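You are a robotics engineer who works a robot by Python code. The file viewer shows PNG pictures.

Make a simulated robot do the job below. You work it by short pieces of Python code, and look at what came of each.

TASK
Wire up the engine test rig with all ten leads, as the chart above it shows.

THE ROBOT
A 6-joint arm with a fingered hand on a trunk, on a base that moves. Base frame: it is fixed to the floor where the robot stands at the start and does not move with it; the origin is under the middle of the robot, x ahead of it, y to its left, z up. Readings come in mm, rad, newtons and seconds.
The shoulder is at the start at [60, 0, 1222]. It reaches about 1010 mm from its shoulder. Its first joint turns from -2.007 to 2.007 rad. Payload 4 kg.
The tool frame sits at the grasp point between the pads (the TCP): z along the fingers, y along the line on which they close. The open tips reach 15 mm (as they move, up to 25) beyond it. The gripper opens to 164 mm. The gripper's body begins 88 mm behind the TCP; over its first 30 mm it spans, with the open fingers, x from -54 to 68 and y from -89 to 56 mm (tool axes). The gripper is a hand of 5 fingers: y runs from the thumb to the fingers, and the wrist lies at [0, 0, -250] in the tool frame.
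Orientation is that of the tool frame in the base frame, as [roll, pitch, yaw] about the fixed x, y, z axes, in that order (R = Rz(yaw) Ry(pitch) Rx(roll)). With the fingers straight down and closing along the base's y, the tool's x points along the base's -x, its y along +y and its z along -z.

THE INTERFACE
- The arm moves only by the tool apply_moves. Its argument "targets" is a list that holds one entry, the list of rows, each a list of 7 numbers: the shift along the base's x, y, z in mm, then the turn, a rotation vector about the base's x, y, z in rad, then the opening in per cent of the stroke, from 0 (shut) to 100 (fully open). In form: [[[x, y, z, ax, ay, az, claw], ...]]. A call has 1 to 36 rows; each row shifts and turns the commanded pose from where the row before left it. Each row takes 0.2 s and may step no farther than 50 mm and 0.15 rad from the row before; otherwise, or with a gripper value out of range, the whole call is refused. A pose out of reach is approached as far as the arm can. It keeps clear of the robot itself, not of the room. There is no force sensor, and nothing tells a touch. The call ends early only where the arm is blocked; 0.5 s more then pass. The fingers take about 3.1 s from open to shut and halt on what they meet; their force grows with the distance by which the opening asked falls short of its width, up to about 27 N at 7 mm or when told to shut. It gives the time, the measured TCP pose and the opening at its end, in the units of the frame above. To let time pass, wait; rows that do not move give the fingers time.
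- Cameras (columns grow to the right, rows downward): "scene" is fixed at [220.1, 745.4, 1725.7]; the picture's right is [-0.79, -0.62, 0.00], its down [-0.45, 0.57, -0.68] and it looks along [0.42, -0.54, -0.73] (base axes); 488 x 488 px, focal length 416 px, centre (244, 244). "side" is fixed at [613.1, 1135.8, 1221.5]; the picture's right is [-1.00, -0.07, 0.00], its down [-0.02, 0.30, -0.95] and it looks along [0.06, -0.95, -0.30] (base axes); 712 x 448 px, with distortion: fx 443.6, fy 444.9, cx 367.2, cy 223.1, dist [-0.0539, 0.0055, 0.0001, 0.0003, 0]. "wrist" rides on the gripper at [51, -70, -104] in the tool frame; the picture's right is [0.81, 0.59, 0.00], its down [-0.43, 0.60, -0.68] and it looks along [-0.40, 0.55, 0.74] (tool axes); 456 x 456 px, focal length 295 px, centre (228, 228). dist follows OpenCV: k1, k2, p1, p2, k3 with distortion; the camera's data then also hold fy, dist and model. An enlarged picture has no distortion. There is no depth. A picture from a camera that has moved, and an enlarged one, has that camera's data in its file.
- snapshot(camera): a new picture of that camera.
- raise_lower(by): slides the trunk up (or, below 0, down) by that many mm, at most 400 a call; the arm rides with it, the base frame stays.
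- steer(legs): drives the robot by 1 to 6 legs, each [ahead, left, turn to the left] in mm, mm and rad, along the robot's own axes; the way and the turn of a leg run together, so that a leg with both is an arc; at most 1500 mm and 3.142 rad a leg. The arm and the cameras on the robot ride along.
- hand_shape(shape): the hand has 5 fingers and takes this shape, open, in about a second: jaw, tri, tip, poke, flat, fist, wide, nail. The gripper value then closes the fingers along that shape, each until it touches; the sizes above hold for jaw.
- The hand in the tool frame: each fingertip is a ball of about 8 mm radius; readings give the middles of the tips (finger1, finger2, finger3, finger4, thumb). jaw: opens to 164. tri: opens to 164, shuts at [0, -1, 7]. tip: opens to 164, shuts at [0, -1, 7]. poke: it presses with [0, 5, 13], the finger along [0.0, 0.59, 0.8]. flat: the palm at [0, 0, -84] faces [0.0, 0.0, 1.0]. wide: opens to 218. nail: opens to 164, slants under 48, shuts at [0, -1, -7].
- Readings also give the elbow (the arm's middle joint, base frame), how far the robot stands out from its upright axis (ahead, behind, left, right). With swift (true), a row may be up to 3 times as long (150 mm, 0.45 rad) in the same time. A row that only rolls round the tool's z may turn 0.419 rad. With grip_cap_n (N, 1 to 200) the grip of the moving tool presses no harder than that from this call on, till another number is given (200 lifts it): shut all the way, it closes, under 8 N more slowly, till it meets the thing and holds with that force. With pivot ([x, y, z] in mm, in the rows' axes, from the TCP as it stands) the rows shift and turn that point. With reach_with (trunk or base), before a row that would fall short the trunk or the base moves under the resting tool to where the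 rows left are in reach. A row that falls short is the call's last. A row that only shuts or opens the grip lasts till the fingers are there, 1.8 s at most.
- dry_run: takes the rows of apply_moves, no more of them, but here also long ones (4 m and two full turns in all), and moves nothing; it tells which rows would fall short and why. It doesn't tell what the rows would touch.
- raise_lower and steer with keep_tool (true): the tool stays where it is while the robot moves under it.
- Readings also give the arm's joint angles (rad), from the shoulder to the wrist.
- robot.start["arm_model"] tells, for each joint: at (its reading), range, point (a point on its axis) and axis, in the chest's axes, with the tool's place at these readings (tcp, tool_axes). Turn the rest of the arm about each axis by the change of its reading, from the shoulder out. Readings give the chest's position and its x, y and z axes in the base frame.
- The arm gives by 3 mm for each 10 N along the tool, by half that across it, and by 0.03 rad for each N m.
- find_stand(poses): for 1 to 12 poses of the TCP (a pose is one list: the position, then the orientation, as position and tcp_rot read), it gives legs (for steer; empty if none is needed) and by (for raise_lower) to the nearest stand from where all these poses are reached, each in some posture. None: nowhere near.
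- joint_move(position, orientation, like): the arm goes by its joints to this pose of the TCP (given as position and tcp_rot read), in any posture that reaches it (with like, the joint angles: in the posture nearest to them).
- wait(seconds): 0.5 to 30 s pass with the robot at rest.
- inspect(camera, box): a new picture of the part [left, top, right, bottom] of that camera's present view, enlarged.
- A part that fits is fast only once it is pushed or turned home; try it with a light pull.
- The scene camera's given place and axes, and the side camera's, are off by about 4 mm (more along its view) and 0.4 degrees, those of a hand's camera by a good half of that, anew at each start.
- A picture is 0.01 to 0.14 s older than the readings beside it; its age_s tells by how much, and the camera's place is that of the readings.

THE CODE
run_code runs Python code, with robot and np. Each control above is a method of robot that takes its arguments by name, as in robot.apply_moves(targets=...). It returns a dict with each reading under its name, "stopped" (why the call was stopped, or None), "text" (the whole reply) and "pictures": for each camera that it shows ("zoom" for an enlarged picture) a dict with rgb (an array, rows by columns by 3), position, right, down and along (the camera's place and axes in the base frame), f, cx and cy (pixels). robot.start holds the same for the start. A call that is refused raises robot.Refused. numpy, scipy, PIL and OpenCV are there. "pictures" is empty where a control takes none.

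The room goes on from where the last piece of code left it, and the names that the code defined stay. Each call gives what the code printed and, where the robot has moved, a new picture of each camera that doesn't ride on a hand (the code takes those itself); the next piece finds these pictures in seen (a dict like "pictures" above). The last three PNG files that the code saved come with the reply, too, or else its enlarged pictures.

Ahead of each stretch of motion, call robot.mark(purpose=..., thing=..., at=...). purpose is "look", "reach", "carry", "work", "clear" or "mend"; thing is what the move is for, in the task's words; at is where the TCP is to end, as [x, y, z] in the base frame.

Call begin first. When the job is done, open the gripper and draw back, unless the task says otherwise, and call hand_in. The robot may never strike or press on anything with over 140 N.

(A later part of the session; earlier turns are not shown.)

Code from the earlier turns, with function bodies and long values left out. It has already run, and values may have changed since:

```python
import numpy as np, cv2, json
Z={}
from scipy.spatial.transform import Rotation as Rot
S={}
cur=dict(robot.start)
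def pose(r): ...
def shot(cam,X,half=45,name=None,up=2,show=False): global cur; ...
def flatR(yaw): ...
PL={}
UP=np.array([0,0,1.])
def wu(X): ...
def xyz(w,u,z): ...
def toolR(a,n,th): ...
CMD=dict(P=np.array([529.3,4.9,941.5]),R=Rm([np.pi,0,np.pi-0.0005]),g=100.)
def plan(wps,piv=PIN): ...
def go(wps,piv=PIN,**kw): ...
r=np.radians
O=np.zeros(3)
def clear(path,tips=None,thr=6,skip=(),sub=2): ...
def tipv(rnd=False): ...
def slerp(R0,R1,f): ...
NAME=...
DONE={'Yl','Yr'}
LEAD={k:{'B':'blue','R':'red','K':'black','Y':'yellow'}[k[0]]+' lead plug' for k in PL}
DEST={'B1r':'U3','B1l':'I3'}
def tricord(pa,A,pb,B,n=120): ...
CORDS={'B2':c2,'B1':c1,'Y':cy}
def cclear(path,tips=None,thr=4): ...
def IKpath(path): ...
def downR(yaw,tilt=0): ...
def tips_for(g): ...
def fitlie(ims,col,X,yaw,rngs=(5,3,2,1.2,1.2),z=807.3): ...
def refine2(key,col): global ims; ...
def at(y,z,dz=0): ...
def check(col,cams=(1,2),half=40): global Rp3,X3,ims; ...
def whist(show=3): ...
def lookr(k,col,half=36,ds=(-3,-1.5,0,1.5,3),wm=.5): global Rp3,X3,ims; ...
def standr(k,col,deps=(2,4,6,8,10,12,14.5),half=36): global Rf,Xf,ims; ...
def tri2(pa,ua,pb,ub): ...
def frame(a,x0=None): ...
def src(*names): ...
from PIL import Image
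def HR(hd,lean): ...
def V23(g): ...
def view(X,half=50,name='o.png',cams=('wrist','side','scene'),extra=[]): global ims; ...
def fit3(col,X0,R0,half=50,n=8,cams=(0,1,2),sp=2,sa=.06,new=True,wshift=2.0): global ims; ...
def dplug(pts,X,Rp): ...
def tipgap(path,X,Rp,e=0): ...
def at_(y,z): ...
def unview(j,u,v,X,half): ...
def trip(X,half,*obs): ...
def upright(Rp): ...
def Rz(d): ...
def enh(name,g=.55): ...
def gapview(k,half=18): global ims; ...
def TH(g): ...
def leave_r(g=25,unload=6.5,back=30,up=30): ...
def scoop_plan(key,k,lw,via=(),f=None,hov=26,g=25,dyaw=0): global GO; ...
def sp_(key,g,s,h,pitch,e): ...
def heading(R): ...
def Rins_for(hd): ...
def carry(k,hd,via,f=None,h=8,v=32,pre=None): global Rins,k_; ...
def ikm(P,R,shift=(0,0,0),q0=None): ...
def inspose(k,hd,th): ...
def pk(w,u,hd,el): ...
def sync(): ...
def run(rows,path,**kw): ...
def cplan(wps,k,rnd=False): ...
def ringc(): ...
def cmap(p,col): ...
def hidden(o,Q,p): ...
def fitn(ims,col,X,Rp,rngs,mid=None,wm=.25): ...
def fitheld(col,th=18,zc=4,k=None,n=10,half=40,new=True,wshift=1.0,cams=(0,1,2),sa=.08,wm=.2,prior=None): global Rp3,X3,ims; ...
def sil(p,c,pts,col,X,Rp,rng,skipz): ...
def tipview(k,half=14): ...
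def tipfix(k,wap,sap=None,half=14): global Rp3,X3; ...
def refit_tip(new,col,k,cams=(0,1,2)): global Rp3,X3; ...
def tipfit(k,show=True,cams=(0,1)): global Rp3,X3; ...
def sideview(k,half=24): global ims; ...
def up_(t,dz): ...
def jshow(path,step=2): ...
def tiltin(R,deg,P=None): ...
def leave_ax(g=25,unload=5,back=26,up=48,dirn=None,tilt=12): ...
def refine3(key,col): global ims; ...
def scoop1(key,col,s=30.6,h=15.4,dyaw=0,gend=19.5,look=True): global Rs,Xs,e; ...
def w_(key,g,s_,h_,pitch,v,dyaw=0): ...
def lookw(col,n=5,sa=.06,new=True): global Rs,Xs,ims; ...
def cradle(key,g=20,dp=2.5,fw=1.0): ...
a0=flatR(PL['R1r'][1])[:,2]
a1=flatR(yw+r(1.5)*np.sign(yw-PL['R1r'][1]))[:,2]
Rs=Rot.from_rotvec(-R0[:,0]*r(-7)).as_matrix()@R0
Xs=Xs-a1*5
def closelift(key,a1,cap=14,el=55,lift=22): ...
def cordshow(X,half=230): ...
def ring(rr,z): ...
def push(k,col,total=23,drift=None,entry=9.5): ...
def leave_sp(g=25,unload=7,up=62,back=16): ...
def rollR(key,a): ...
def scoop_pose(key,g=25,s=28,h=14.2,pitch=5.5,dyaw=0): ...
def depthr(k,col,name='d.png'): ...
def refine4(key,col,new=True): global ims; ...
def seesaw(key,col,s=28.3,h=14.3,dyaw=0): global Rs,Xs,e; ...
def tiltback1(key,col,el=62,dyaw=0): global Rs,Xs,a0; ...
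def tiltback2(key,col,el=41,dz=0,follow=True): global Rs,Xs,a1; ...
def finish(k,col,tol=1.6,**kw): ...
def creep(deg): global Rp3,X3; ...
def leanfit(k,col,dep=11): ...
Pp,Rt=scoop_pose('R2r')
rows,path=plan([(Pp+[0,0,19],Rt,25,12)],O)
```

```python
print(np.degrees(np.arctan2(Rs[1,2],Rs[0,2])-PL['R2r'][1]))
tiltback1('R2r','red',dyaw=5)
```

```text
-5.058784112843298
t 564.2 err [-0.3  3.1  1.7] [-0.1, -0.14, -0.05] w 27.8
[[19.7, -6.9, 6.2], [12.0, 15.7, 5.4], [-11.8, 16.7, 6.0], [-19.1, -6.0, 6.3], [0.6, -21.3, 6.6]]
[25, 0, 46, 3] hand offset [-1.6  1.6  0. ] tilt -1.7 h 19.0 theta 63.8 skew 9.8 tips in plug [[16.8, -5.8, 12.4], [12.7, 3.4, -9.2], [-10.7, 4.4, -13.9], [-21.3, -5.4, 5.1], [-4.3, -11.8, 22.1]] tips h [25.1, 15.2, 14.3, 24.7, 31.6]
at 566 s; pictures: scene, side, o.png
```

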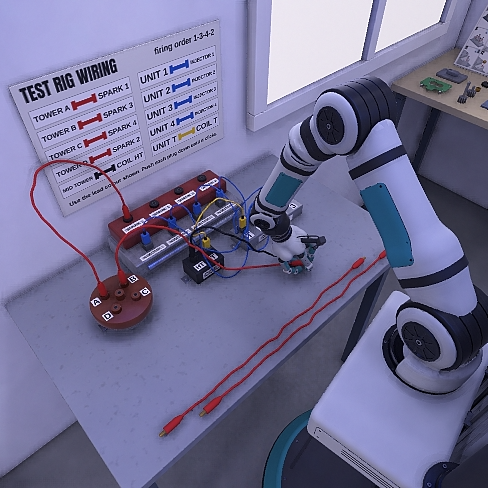

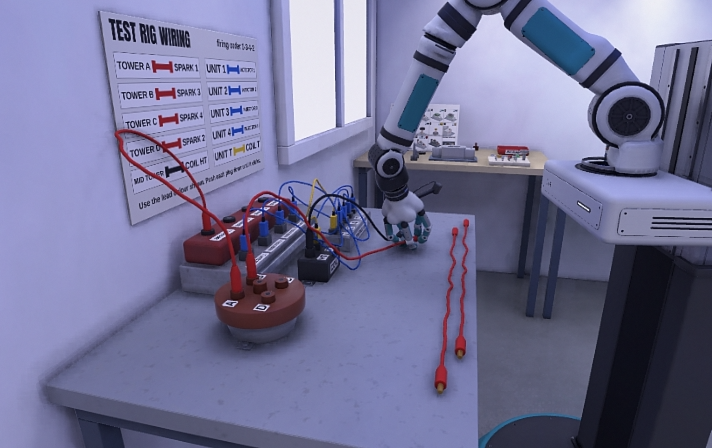

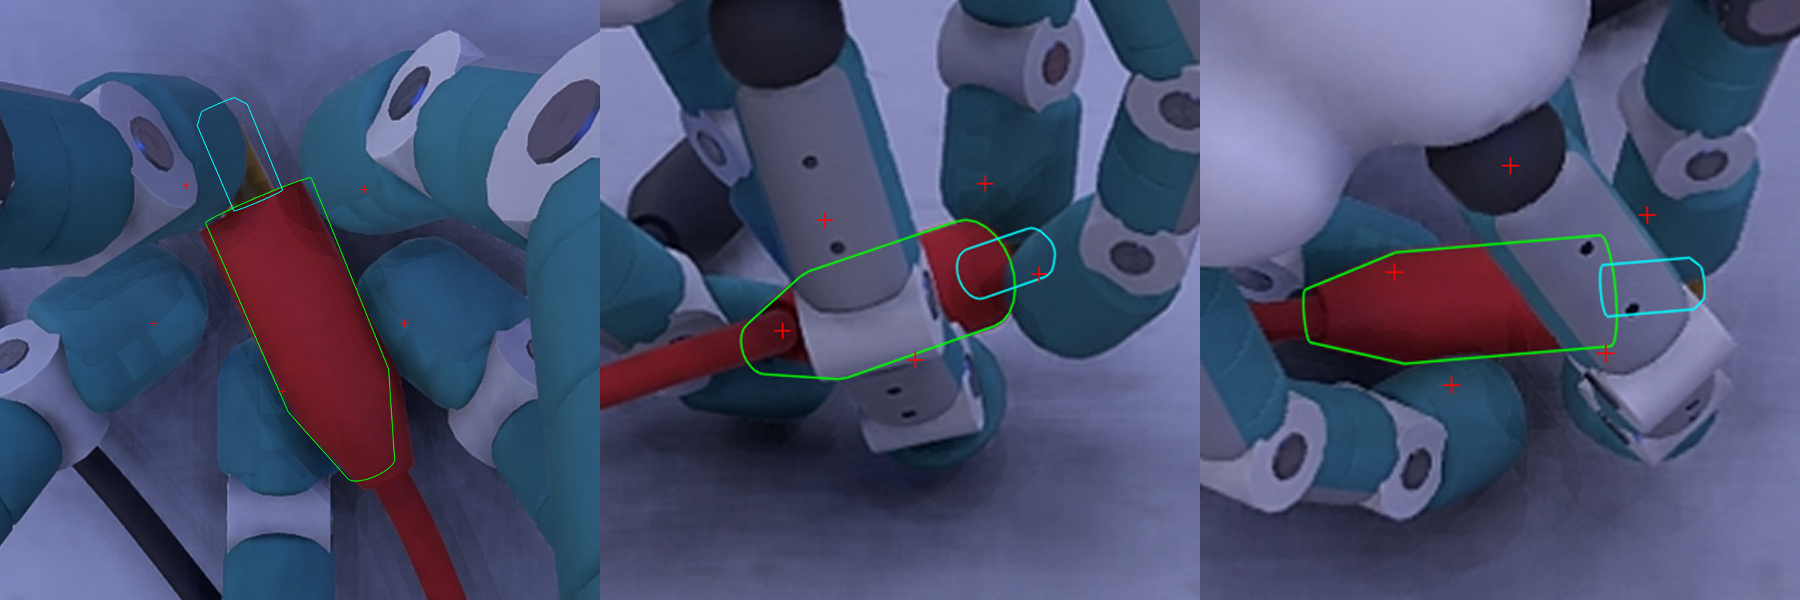

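```python
lookw('red',n=12,sa=.1,new=False)
print('plug yaw rig',np.degrees(np.arctan2(Rs[1,2],Rs[0,2]))+9,'a0',np.degrees(np.arctan2(a0[1],a0[0]))+9)
Q=CMD['P']+CMD['R']@V23(20)
for yw in(-128,-123,-118):
    a_=flatR(r(yw-9))[:,2];rows,path=plan([(Q-a_*5,toolR(a_,-UP,r(41)),20,1.3)],V23(20));print(yw,clear(path,None,3,skip=('table',)),cclear(path))
cordshow(xyz(640,220,880),170)
```

```text
[22, 0, 47, 0] hand offset [-1.4  0.7  0. ] tilt 3.1 h 20.3 theta 58.9 skew 5.9 tips in plug [[17.3, -5.4, 10.9], [11.7, 5.6, -9.6], [-12.0, 6.7, -12.6], [-21.2, -4.8, 6.2], [-3.0, -12.5, 21.4]] tips h [25.1, 15.2, 14.3, 24.7, 31.6]
plug yaw rig -124.08867817618241 a0 -118.11641991681645
-128 {} {'K/f3': (-1.9, 0), 'K/f4': (0.7, 3), 'K/palm': (-13.4, 0), 'R2/f3': (-2.0, 1), 'K/neck': (-35.6, 3), 'K/wrist': (-49.3, 3)}
-123 {} {'K/f3': (-1.0, 0), 'K/f4': (-1.4, 3), 'K/palm': (-15.6, 1), 'R2/f3': (-2.2, 1), 'K/neck': (-28.9, 3), 'K/wrist': (-40.4, 3)}
-118 {} {'K/f3': (0.1, 0), 'K/f4': (-2.8, 3), 'K/palm': (-16.2, 1), 'R2/f3': (-2.3, 2), 'K/neck': (-19.3, 3), 'K/wrist': (-27.8, 3)}
at 566 s; pictures: o.png, cside.png, cscene.png
```

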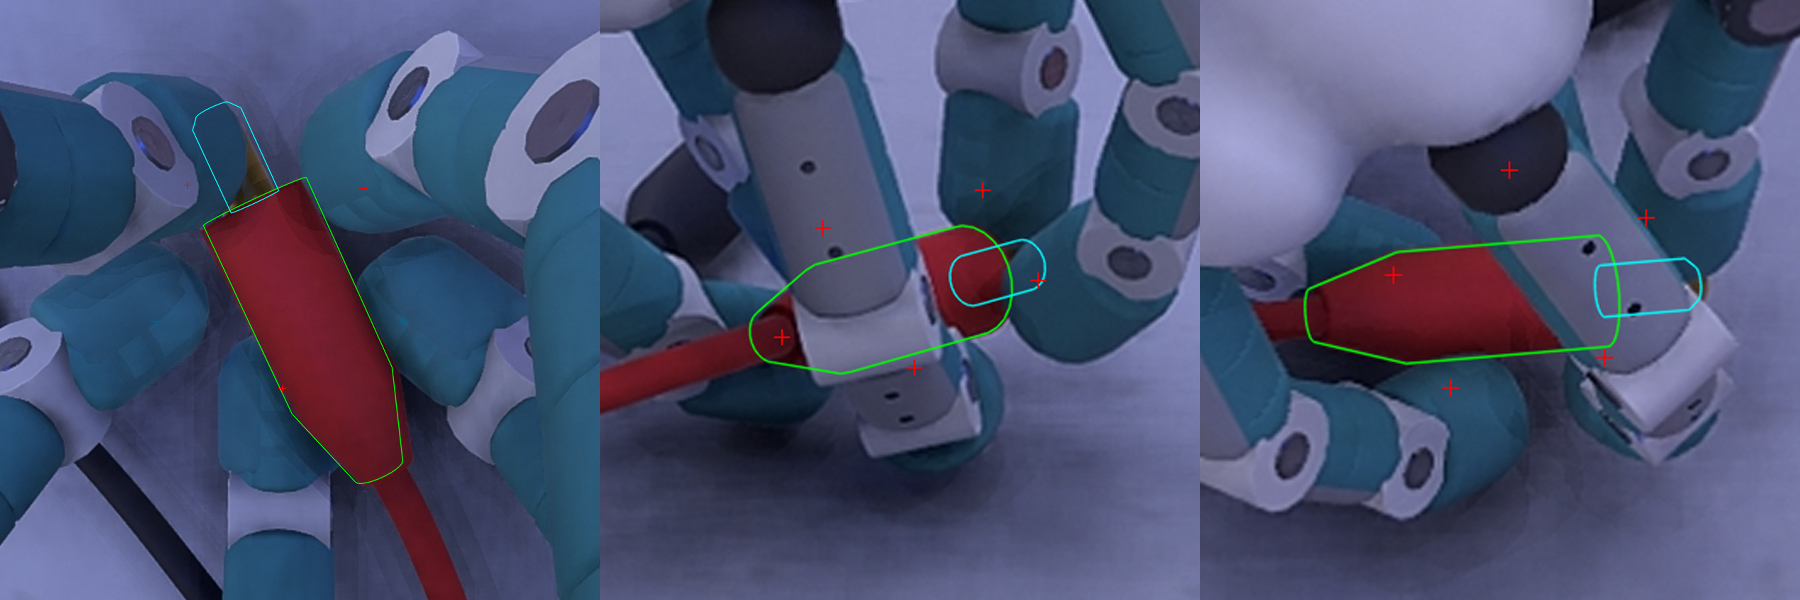

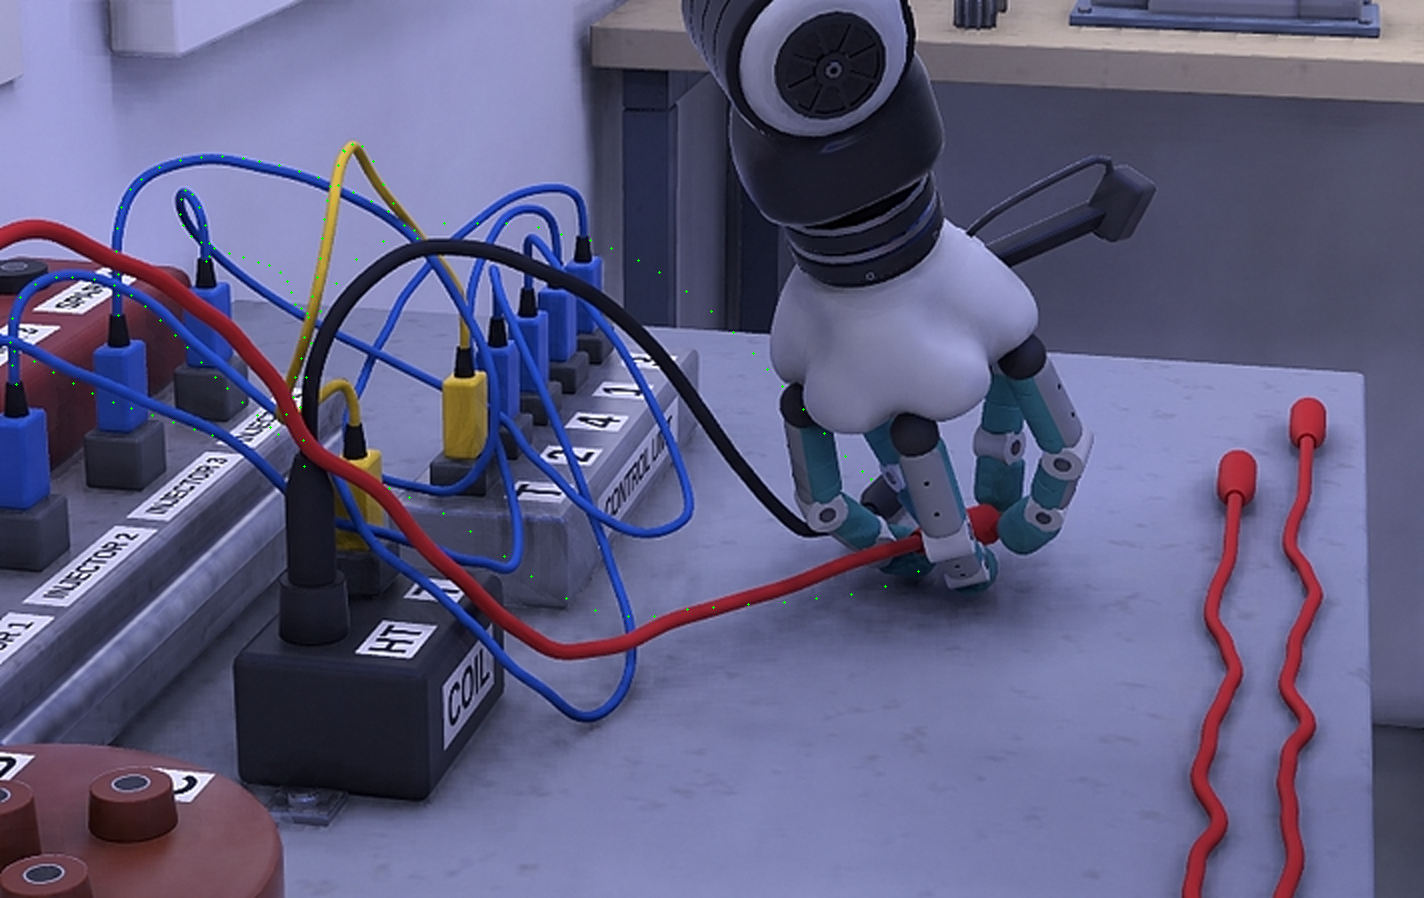

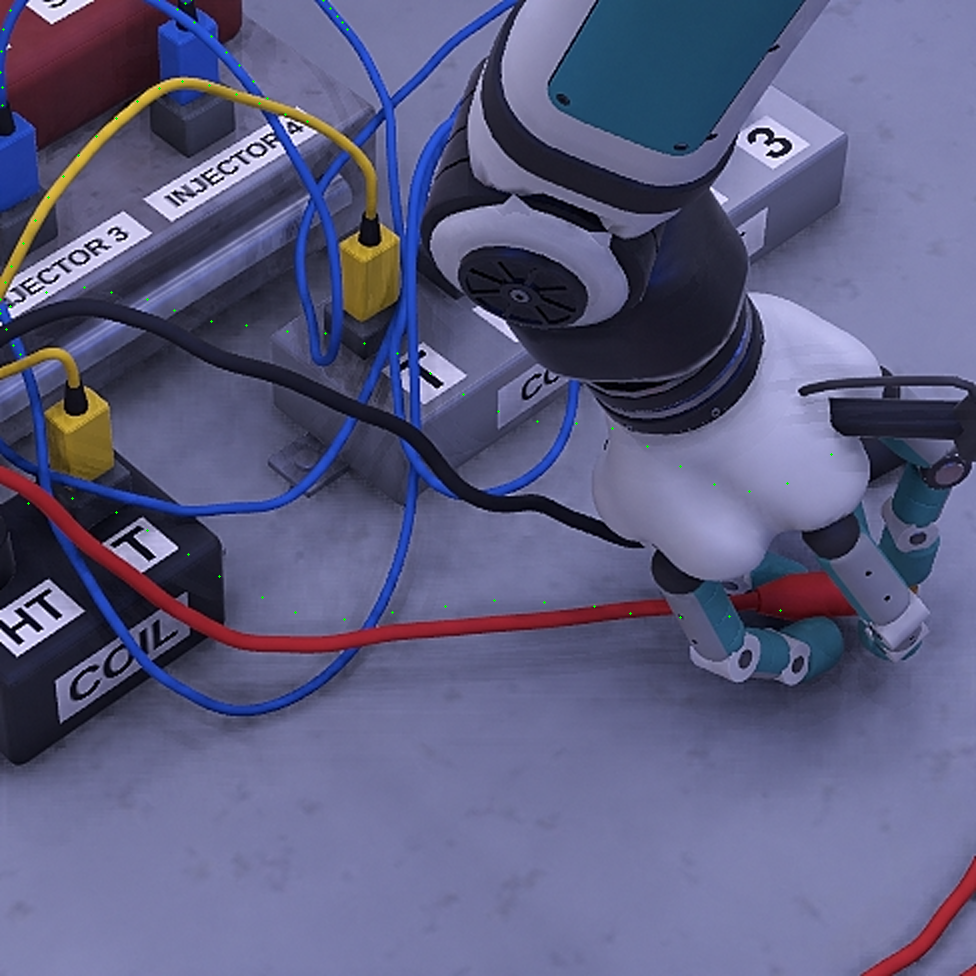

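```python
Kn=tricord(Z['cside'],[(322,335),(375,270),(450,245),(520,258),(590,295),(660,370),(720,450),(770,505),(805,528)],Z['cscene'],[(0,330),(70,310),(140,325),(210,358),(290,380),(350,408),(410,438),(470,495),(540,503),(600,530),(640,543)])
print(np.array([wu(x) for x in Kn[::10]]))
Rn=tricord(Z['cside'],[(330,465),(380,492),(440,565),(500,620),(565,652),(640,635),(690,612),(770,592),(850,558),(915,543)],Z['cscene'],[(0,477),(40,495),(80,545),(150,595),(230,640),(290,645),(420,627),(560,615),(670,608),(755,602)])
print(np.array([wu(x) for x in Rn[::10]]))
old=CORDS['K'];CORDS['K']=Kn
for yw in(-128,-123,-118):
    a_=flatR(r(yw-9))[:,2];rows,path=plan([(Q-a_*5,toolR(a_,-UP,r(41)),20,1.3)],V23(20));print(yw,clear(path,None,3,skip=('table',)),cclear(path))
```

```text
[[754.3 335.6 951. ]
 [741.3 338.3 967.8]
 [727.6 331.6 978. ]
 [712.  322.3 981.3]
 [695.8 313.2 977.6]
 [681.3 303.  969.5]
 [672.6 286.5 957.9]
 [664.3 271.  943.5]
 [656.8 253.6 925.3]
 [647.5 240.5 905.6]
 [637.9 230.8 886.9]
 [634.  205.9 867.3]
 [626.4 184.7 847.9]
 [615.  167.7 832.3]]
[[742.4 353.7 907.5]
 [730.9 344.6 897.7]
 [719.7 340.  881.4]
 [710.4 330.8 862.7]
 [698.9 317.8 844.4]
 [684.4 303.8 828.1]
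 [669.5 284.5 820.8]
 [655.6 264.4 821.4]
 [642.2 244.2 823. ]
 [629.6 222.5 820.2]
 [614.2 203.  820. ]
 [596.3 186.8 825.1]
 [580.2 168.6 826.9]]
-128 {} {'K/f3': (-4.0, 0), 'R2/f3': (-2.0, 1), 'K/palm': (-18.5, 3), 'K/wrist': (-28.1, 3), 'K/neck': (-4.6, 3)}
-123 {} {'K/f3': (-9.5, 3), 'R2/f3': (-2.2, 1), 'K/palm': (-12.9, 3), 'K/wrist': (-28.6, 3), 'K/neck': (-2.5, 3)}
-118 {} {'K/f3': (-10.8, 2), 'R2/f3': (-2.3, 2), 'K/palm': (-6.7, 3), 'K/wrist': (-21.0, 3), 'K/neck': (2.3, 3)}
at 566 s; pictures: none, as the robot has not moved
```

```python
tiltback2('R2r','red',el=43)
```

```text
{} {'K/f3': (-6.9, 3), 'R2/f3': (-2.1, 2), 'K/palm': (-12.7, 3), 'K/wrist': (-20.7, 3), 'K/neck': (2.0, 3)} {}
t 567.0 err [-0.4  1.7  1.3] [0.12, -0.35, -0.09] w 28.0
[46, 0, 27, 22] hand offset [0.1 2.8 0. ] tilt -13.8 h 23.5 theta 57.2 skew 4.5 tips in plug [[17.0, -5.6, 13.0], [10.7, 8.0, -6.9], [-14.8, 7.7, -10.7], [-22.0, -4.7, 9.4], [-3.4, -12.7, 23.9]] tips h [31.8, 13.9, 13.9, 30.8, 41.7]
at 567 s; pictures: scene, side, o.png
```

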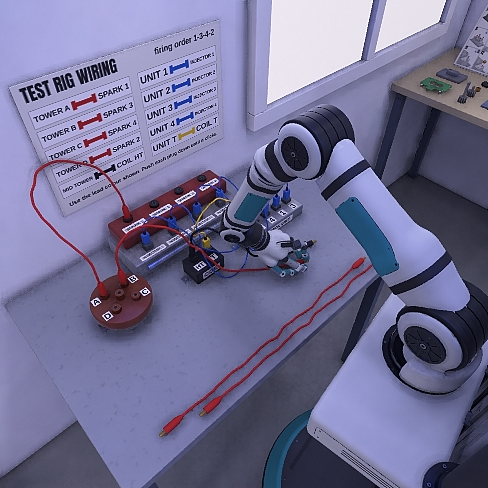

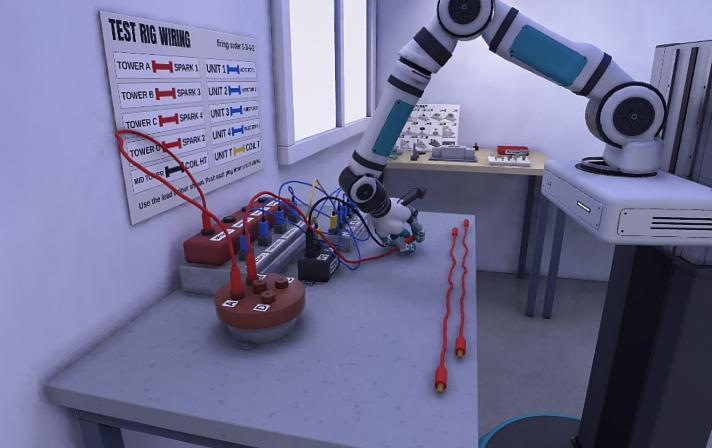

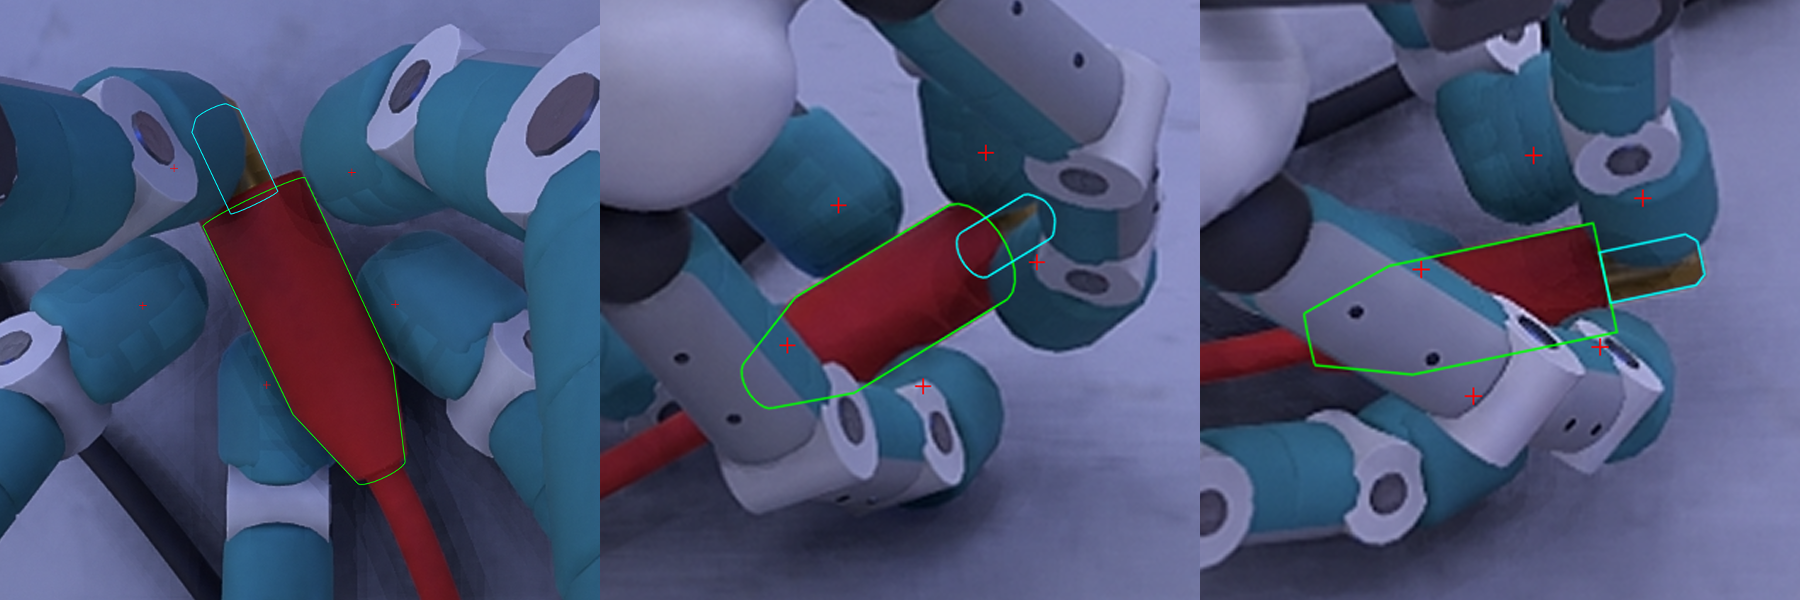

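```python
P,R=pose(cur);t=np.array(cur['fingertips']);print(t.tolist(),cur['gripper_width'])
print(clear([(P,R,20)],t,15))
c0=Xs-70*Rs[:,2]+[0,0,15]
for cam in('side','scene'):
    p=shot(cam,c0,100);Z['c'+cam]=p;Image.fromarray(cv2.resize(p['rgb'],None,fx=2,fy=2,interpolation=cv2.INTER_CUBIC)).save('c'+cam+'.png');enh('c'+cam+'.png',.75)
w=robot.snapshot(camera='wrist')['pictures']['wrist']['rgb'];Image.fromarray(w).resize((912,912),Image.LANCZOS).save('w.png');enh('w.png',.75)
```

```text
[[20.1, -7.0, 5.8], [12.3, 16.7, 6.7], [-13.5, 18.0, 5.5], [-19.1, -6.0, 6.3], [0.6, -21.3, 6.6]] 28.0
{'table/f2.7': (4.9, 0), 'table/f3.5': (4.7, 0)}
at 567 s; pictures: cside.png, cscene.png, w.png
```

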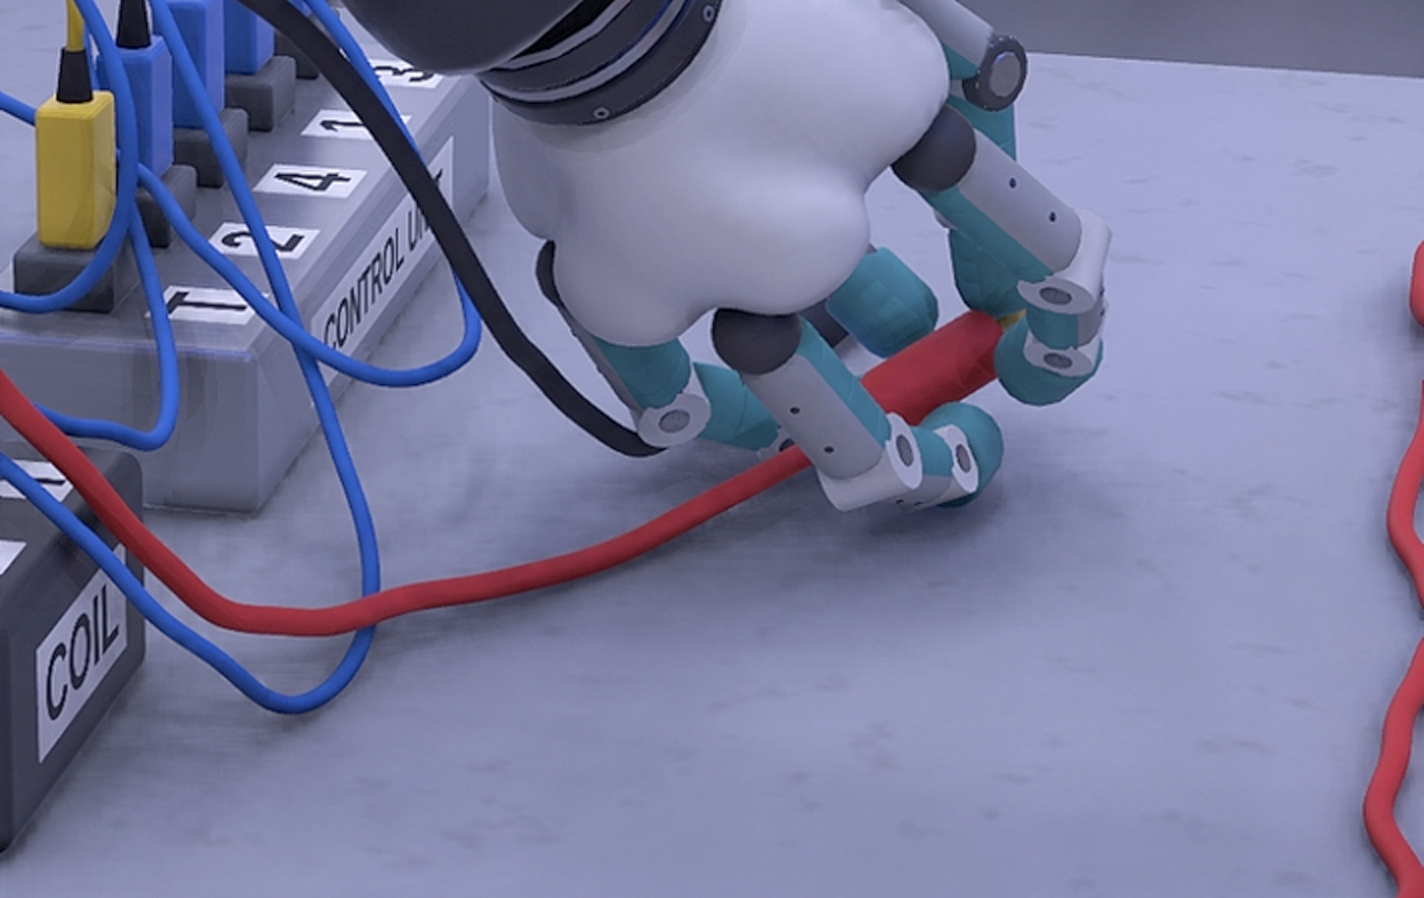

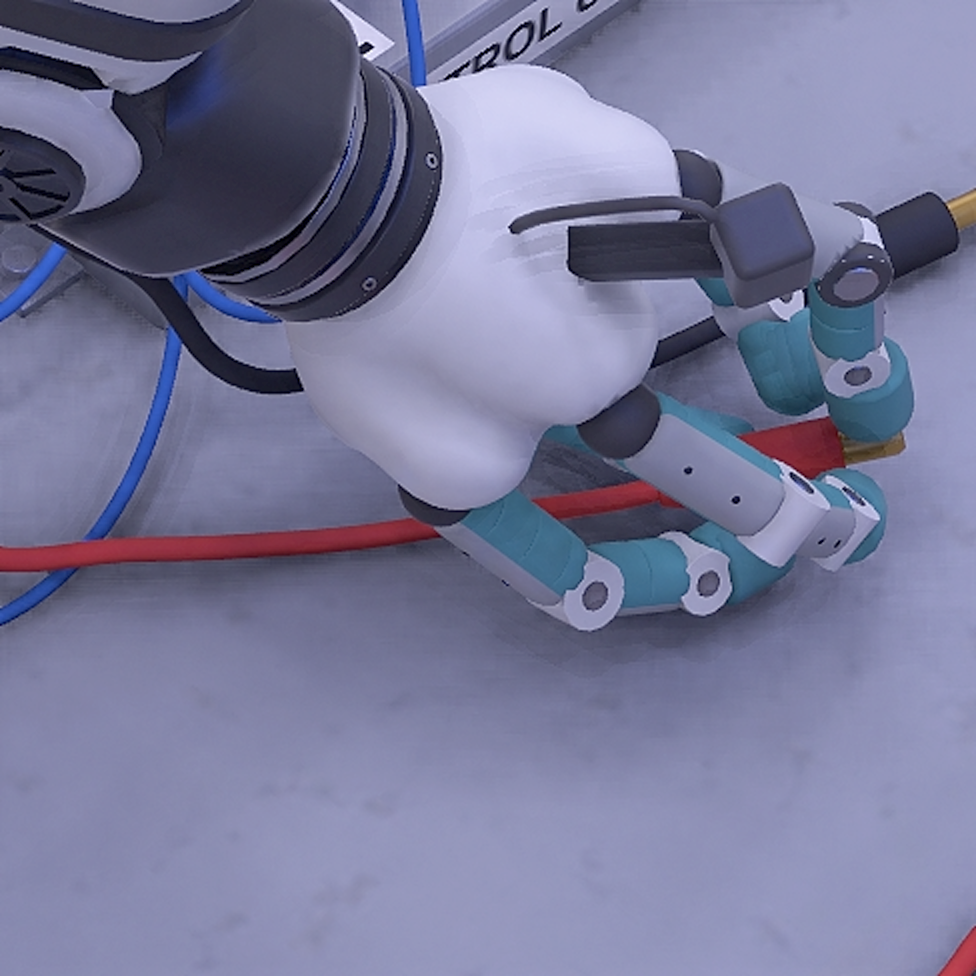

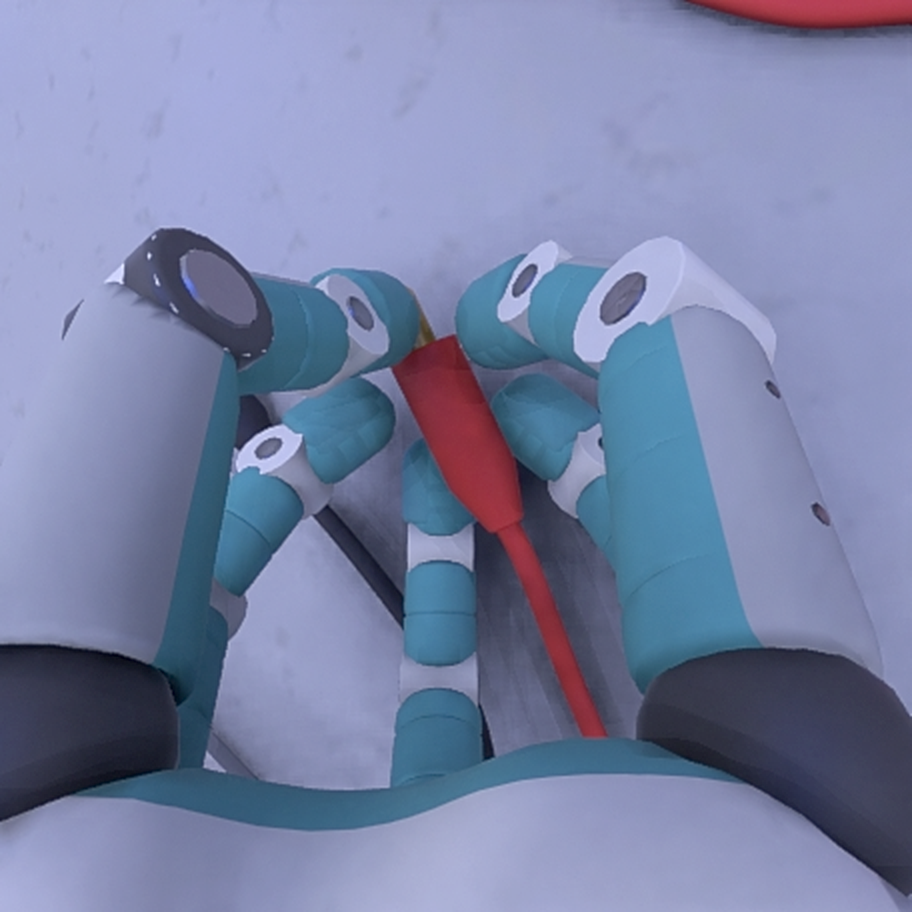

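```python
Q=CMD['P']+CMD['R']@V23(20);ee=pose(cur)[0]-CMD['P']
for el in(43,39,36,33,30,27):
    R_=toolR(a1,-UP,r(el));P_=Q-R_@V23(20)+ee;print(el,clear([(P_,R_,20)],t,12),{k:v[0] for k,v in cclear([(P_,R_,20)],t).items()},ikm(P_,R_))
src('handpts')
```

```text
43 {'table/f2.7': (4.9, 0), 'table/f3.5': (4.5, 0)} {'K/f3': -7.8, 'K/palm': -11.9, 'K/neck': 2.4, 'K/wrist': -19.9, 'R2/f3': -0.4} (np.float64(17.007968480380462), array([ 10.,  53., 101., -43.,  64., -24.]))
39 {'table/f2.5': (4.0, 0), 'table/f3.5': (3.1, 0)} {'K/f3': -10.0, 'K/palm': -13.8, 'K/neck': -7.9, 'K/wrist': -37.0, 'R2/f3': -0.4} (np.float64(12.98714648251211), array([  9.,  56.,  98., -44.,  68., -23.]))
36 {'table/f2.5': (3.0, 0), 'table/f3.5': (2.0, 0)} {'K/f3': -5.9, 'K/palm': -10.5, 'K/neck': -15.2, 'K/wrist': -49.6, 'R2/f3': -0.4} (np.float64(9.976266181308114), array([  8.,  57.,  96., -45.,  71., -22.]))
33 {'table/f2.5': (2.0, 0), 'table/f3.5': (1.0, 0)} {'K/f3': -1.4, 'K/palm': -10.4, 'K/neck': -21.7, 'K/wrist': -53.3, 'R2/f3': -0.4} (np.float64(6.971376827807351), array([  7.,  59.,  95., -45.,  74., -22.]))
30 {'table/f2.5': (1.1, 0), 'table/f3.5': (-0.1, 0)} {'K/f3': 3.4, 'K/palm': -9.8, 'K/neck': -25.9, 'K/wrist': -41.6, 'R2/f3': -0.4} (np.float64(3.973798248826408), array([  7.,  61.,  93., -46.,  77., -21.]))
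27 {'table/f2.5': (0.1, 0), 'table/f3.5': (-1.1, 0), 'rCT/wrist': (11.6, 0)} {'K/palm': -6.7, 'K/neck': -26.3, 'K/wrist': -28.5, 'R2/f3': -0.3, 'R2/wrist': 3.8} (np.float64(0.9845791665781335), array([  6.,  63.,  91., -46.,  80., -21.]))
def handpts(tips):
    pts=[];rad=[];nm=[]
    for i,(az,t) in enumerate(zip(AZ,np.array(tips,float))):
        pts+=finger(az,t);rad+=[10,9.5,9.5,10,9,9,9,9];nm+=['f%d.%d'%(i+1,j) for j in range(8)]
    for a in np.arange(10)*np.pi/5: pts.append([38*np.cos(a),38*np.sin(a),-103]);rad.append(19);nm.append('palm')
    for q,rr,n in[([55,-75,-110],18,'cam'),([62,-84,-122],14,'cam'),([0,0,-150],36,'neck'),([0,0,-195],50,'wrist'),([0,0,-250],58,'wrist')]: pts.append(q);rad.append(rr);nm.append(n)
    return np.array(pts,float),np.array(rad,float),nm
at 567 s; pictures: none, as the robot has not moved
```

```python
Rs0=Rs.copy()
go([(Q+[0,0,-1.2]-a1*1,toolR(a1,-UP,r(34)),20,1.0)],V23(20))
Rs=Rot.from_rotvec(-Rs0[:,0]*r(-3)).as_matrix()@Rs0;Xs=Xs-[0,0,1];lookw('red',n=8,sa=.08);print(cur['fingertips'])
```

```text
t 568.1 err [-0.9  2.8  2.8] [-0.05, -0.11, -0.26] w 28.2
[72, 0, 44, 33] hand offset [-0.1  0.6  0. ] tilt -15.4 h 21.8 theta 49.4 skew 1.2 tips in plug [[22.4, -11.6, 8.2], [14.4, 4.7, -11.0], [-12.3, 4.8, -11.8], [-18.8, -10.3, 6.6], [-0.6, -19.7, 20.1]] tips h [35.0, 14.3, 14.1, 33.6, 46.1]
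[[21.6, -7.3, 5.6], [13.2, 17.7, 5.6], [-13.5, 18.0, 5.5], [-19.7, -5.9, 6.1], [-1.2, -22.0, 7.5]]
at 568 s; pictures: scene, side, o.png
```

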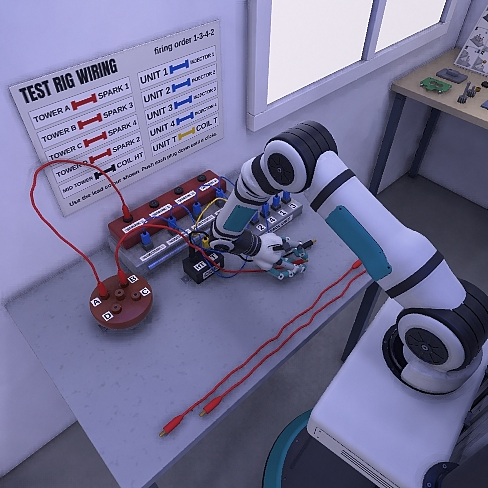

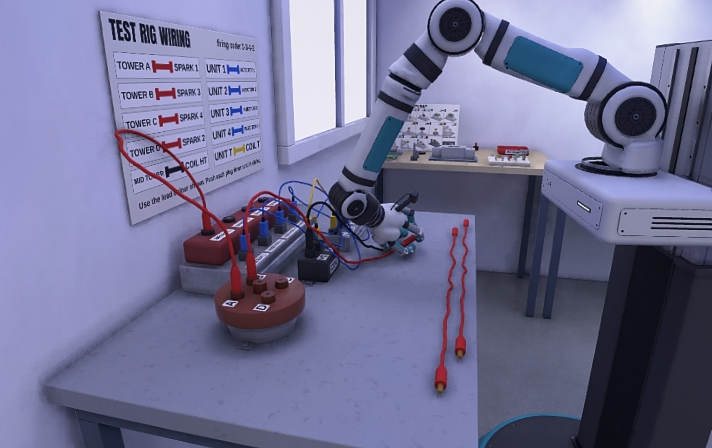

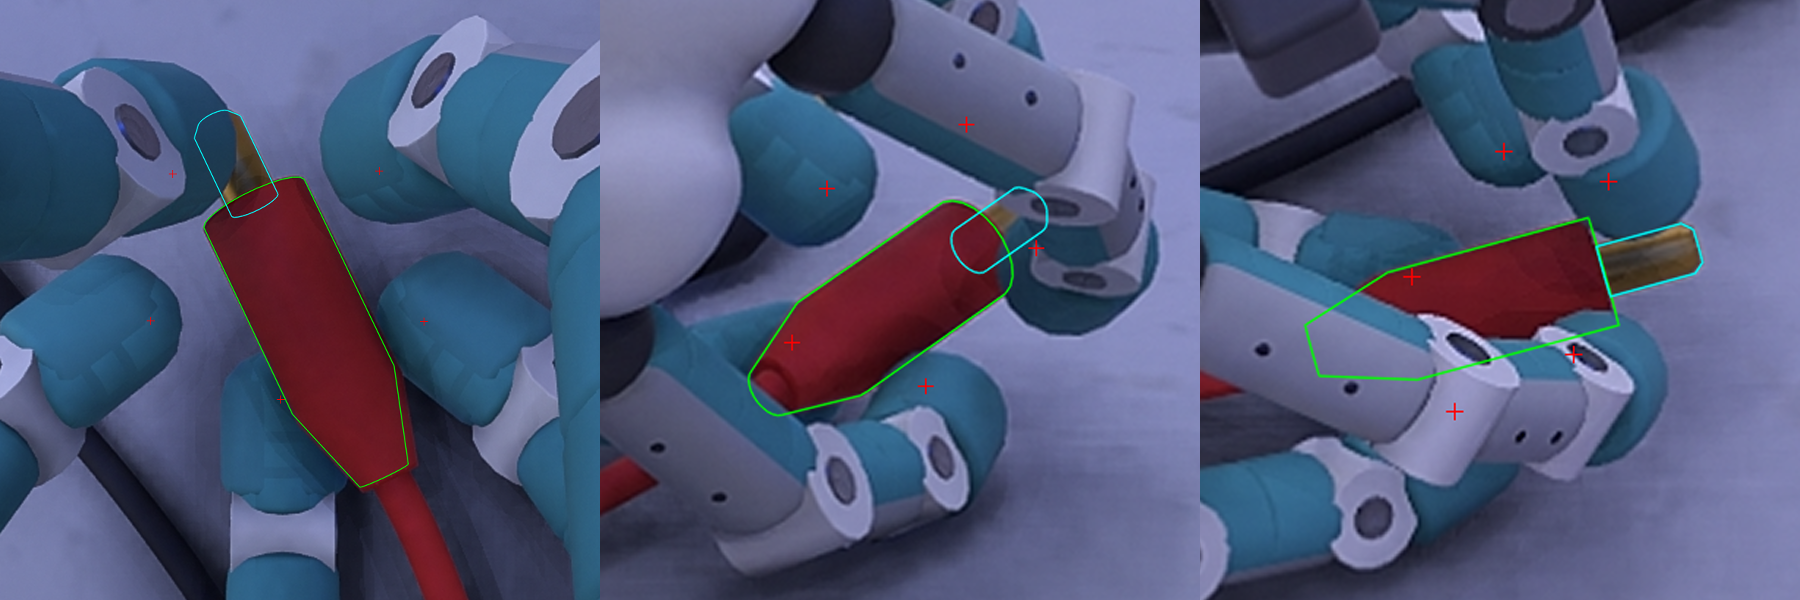

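```python
P0=CMD['P'].copy()
go([(P0,None,15,5),(P0+[0,0,2],None,10,5),(P0+[0,0,4],None,5,5),(None,None,5,5)],O,grip_cap_n=14);print(cur['fingertips'])
key='R2r';robot.mark(purpose='carry',thing=LEAD[key]+' to '+NAME[DEST[key]],at=(S[DEST[key]]+[0,0,40]).round(0).tolist())
go([(CMD['P']+[0,0,24]-a1*3,toolR(a1,-UP,r(52)),None,11)],O);print(cur['fingertips']);DONE.add(key)
fitheld('red',25,0,wshift=0,n=14,sa=.15)
```

```text
t 569.8 err [-1.7  1.8  0.8] [0.03, -0.03, -0.26] w 27.7
[[12.4, -4.7, 3.0], [10.1, 11.3, 2.6], [-10.5, 11.6, 2.5], [-13.8, -4.6, 3.0], [0.1, -15.7, 3.6]]
t 571.0 err [-1.3  3.1  0.4] [-0.1, 0.01, -0.03] w 27.5
[[12.4, -4.7, 3.0], [10.1, 11.3, 2.6], [-10.5, 11.6, 2.5], [-13.8, -4.6, 3.0], [-0.3, -15.6, 2.5]]
[47, 16, 23, 0, 4, 29] [545.8 112.6 843.3] [-31.6 -44.3] | [43, 16, 24, 0, 4, 29] [545.8 112.7 843.4] [-31.6 -44.3] | [50, 13, 23, 0, 3, 29] [545.7 112.7 843.5] [-31.9 -44.2] | 
theta 33.5 skew 1.4 tips in plug [[14.0, -4.9, 0.8], [11.9, 8.3, -8.5], [-8.7, 8.4, -9.2], [-12.2, -4.8, 0.1], [1.2, -14.2, 6.1]]
at 571 s; pictures: scene, side, o.png
```

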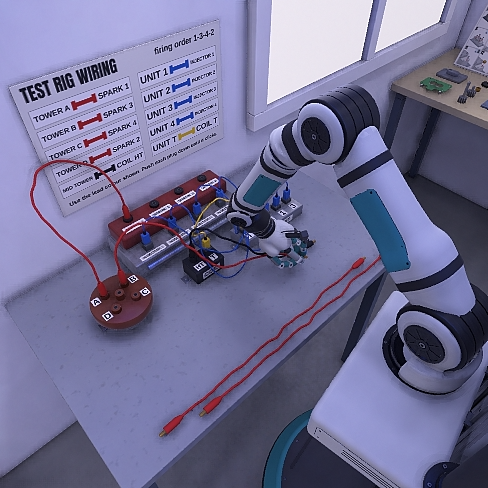

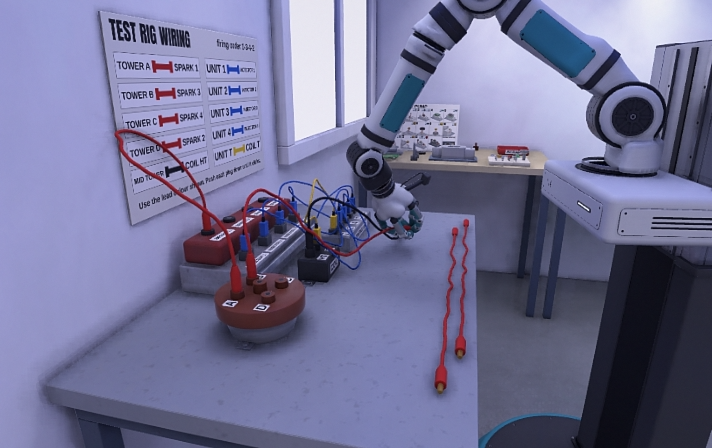

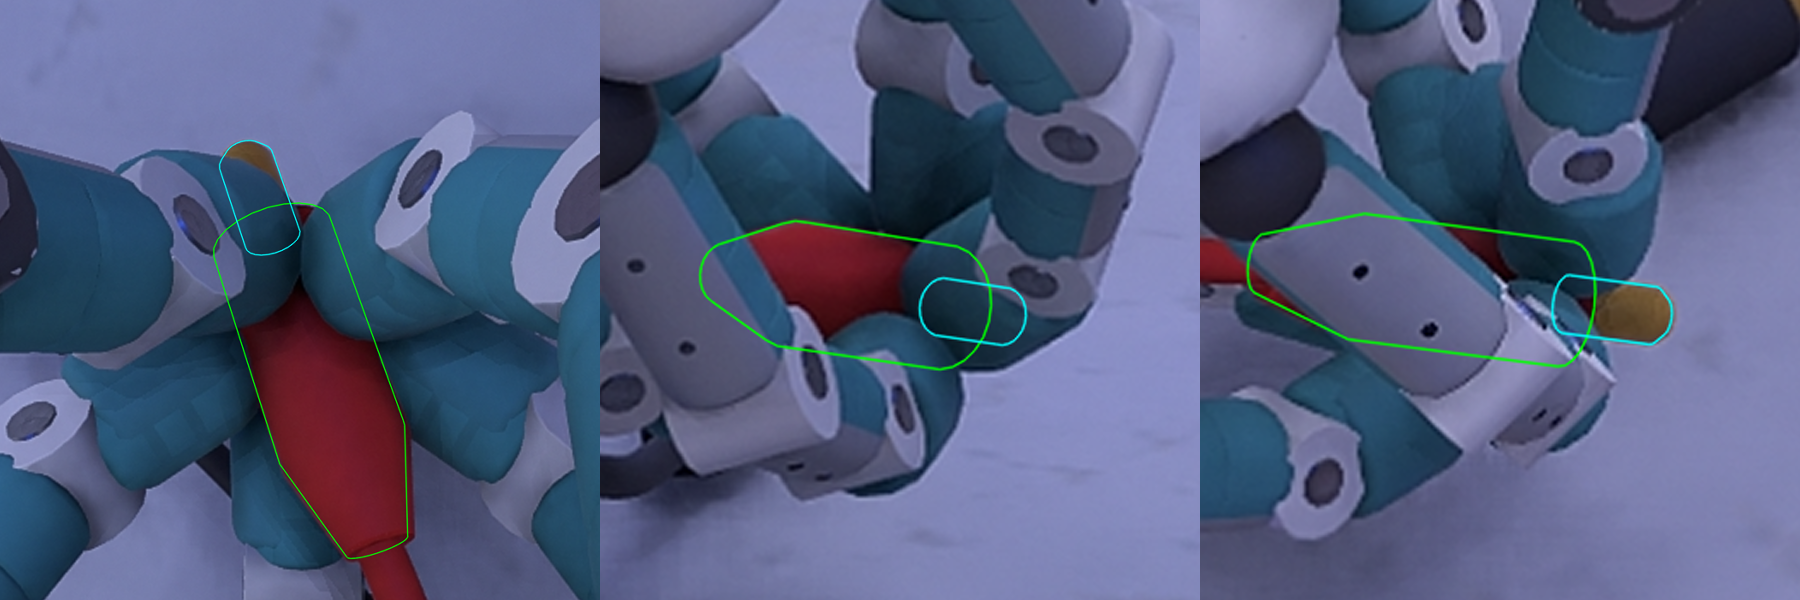

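```python
CORDS.pop('R2',None)
for th in(34,28,22):
    print(th,[(hd,round(float(ikm(*inspose('S3',hd,th))[0]),0)) for hd in(10,20,30,40)])
print(heading(CMD['R']))
Rins=Rins_for(30)
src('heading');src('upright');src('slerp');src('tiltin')
print({k:(wu(c[c[:,2].argmax()]).tolist()) for k,c in CORDS.items()})
```

```text
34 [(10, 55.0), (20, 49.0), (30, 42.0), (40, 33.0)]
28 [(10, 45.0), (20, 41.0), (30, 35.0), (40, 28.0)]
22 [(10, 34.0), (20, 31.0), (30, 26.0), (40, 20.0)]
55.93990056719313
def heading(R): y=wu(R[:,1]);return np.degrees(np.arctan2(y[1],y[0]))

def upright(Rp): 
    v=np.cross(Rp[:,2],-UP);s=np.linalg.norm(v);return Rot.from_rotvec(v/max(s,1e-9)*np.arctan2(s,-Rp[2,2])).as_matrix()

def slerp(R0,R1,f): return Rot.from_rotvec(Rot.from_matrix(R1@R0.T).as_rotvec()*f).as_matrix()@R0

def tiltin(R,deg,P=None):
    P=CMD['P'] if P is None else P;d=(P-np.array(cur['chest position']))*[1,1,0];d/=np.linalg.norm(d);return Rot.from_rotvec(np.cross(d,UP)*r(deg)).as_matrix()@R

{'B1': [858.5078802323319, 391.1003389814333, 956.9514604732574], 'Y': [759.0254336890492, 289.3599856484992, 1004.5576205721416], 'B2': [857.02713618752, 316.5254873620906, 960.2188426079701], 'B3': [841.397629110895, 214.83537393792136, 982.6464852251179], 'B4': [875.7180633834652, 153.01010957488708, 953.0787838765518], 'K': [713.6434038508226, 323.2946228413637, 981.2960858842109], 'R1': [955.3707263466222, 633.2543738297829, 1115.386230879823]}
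at 571 s; pictures: none, as the robot has not moved
```

```python
k='S3';R0=CMD['R'].copy();Rins=Rins_for(32)
wps=[(xyz(545,130,920),slerp(R0,Rins,.25),None,30),(xyz(580,145,1020),slerp(R0,Rins,.55),None,38),(xyz(670,170,1090),slerp(R0,Rins,.8),None,40),(xyz(800,210,1095),Rins,None,40),(xyz(915,242,1030),Rins,None,36),(S[k]+[0,0,50],Rins,None,25),(S[k]+[0,0,14],Rins,None,14)]
rows,path=cplan(wps,k,True);jshow(path)
n4=len(plan(wps[:4],tipv(True))[0]);print(n4)
```

```text
23 rows; path {} {} | home {'sS3/f1.7': (4.3, 0), 'sS3/f4.7': (5.3, 0), 'sS3/f5.7': (-0.9, 0)}
max step 8.0 at 4 J5 [54.0, 49.0, 48.0, 50.0, 50.0, 47.0, 45.0, 43.0, 44.0, 43.0, 42.0, 40.0] J4 [-35.0, -25.0, -10.0, 5.0, 18.0, 26.0, 34.0, 33.0, 31.0, 31.0, 31.0, 32.0] J6 end -62.0 J3 max 117.0
13
at 571 s; pictures: scene, side
```

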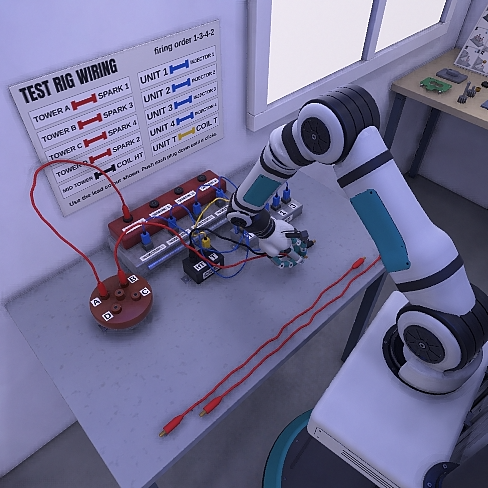

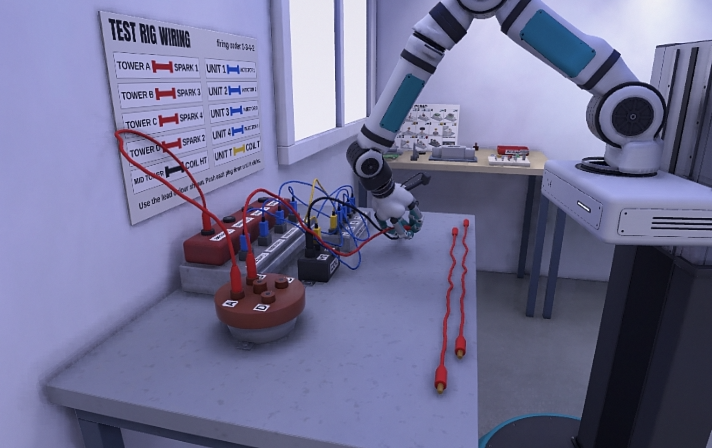

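```python
run(rows[:n4],path[:n4]);print(cur['fingertips'])
cordshow(xyz(800,330,1020),260)
```

```text
t 574.2 err [-0.8  2.1  1.3] [0.1, 0.03, 0.06] w 26.9
[[12.4, -4.7, 3.0], [9.9, 9.9, 2.3], [-10.5, 11.6, 2.5], [-12.8, -5.2, 2.8], [-0.5, -15.5, 3.8]]
at 575 s; pictures: scene, side, cside.png, cscene.png
```

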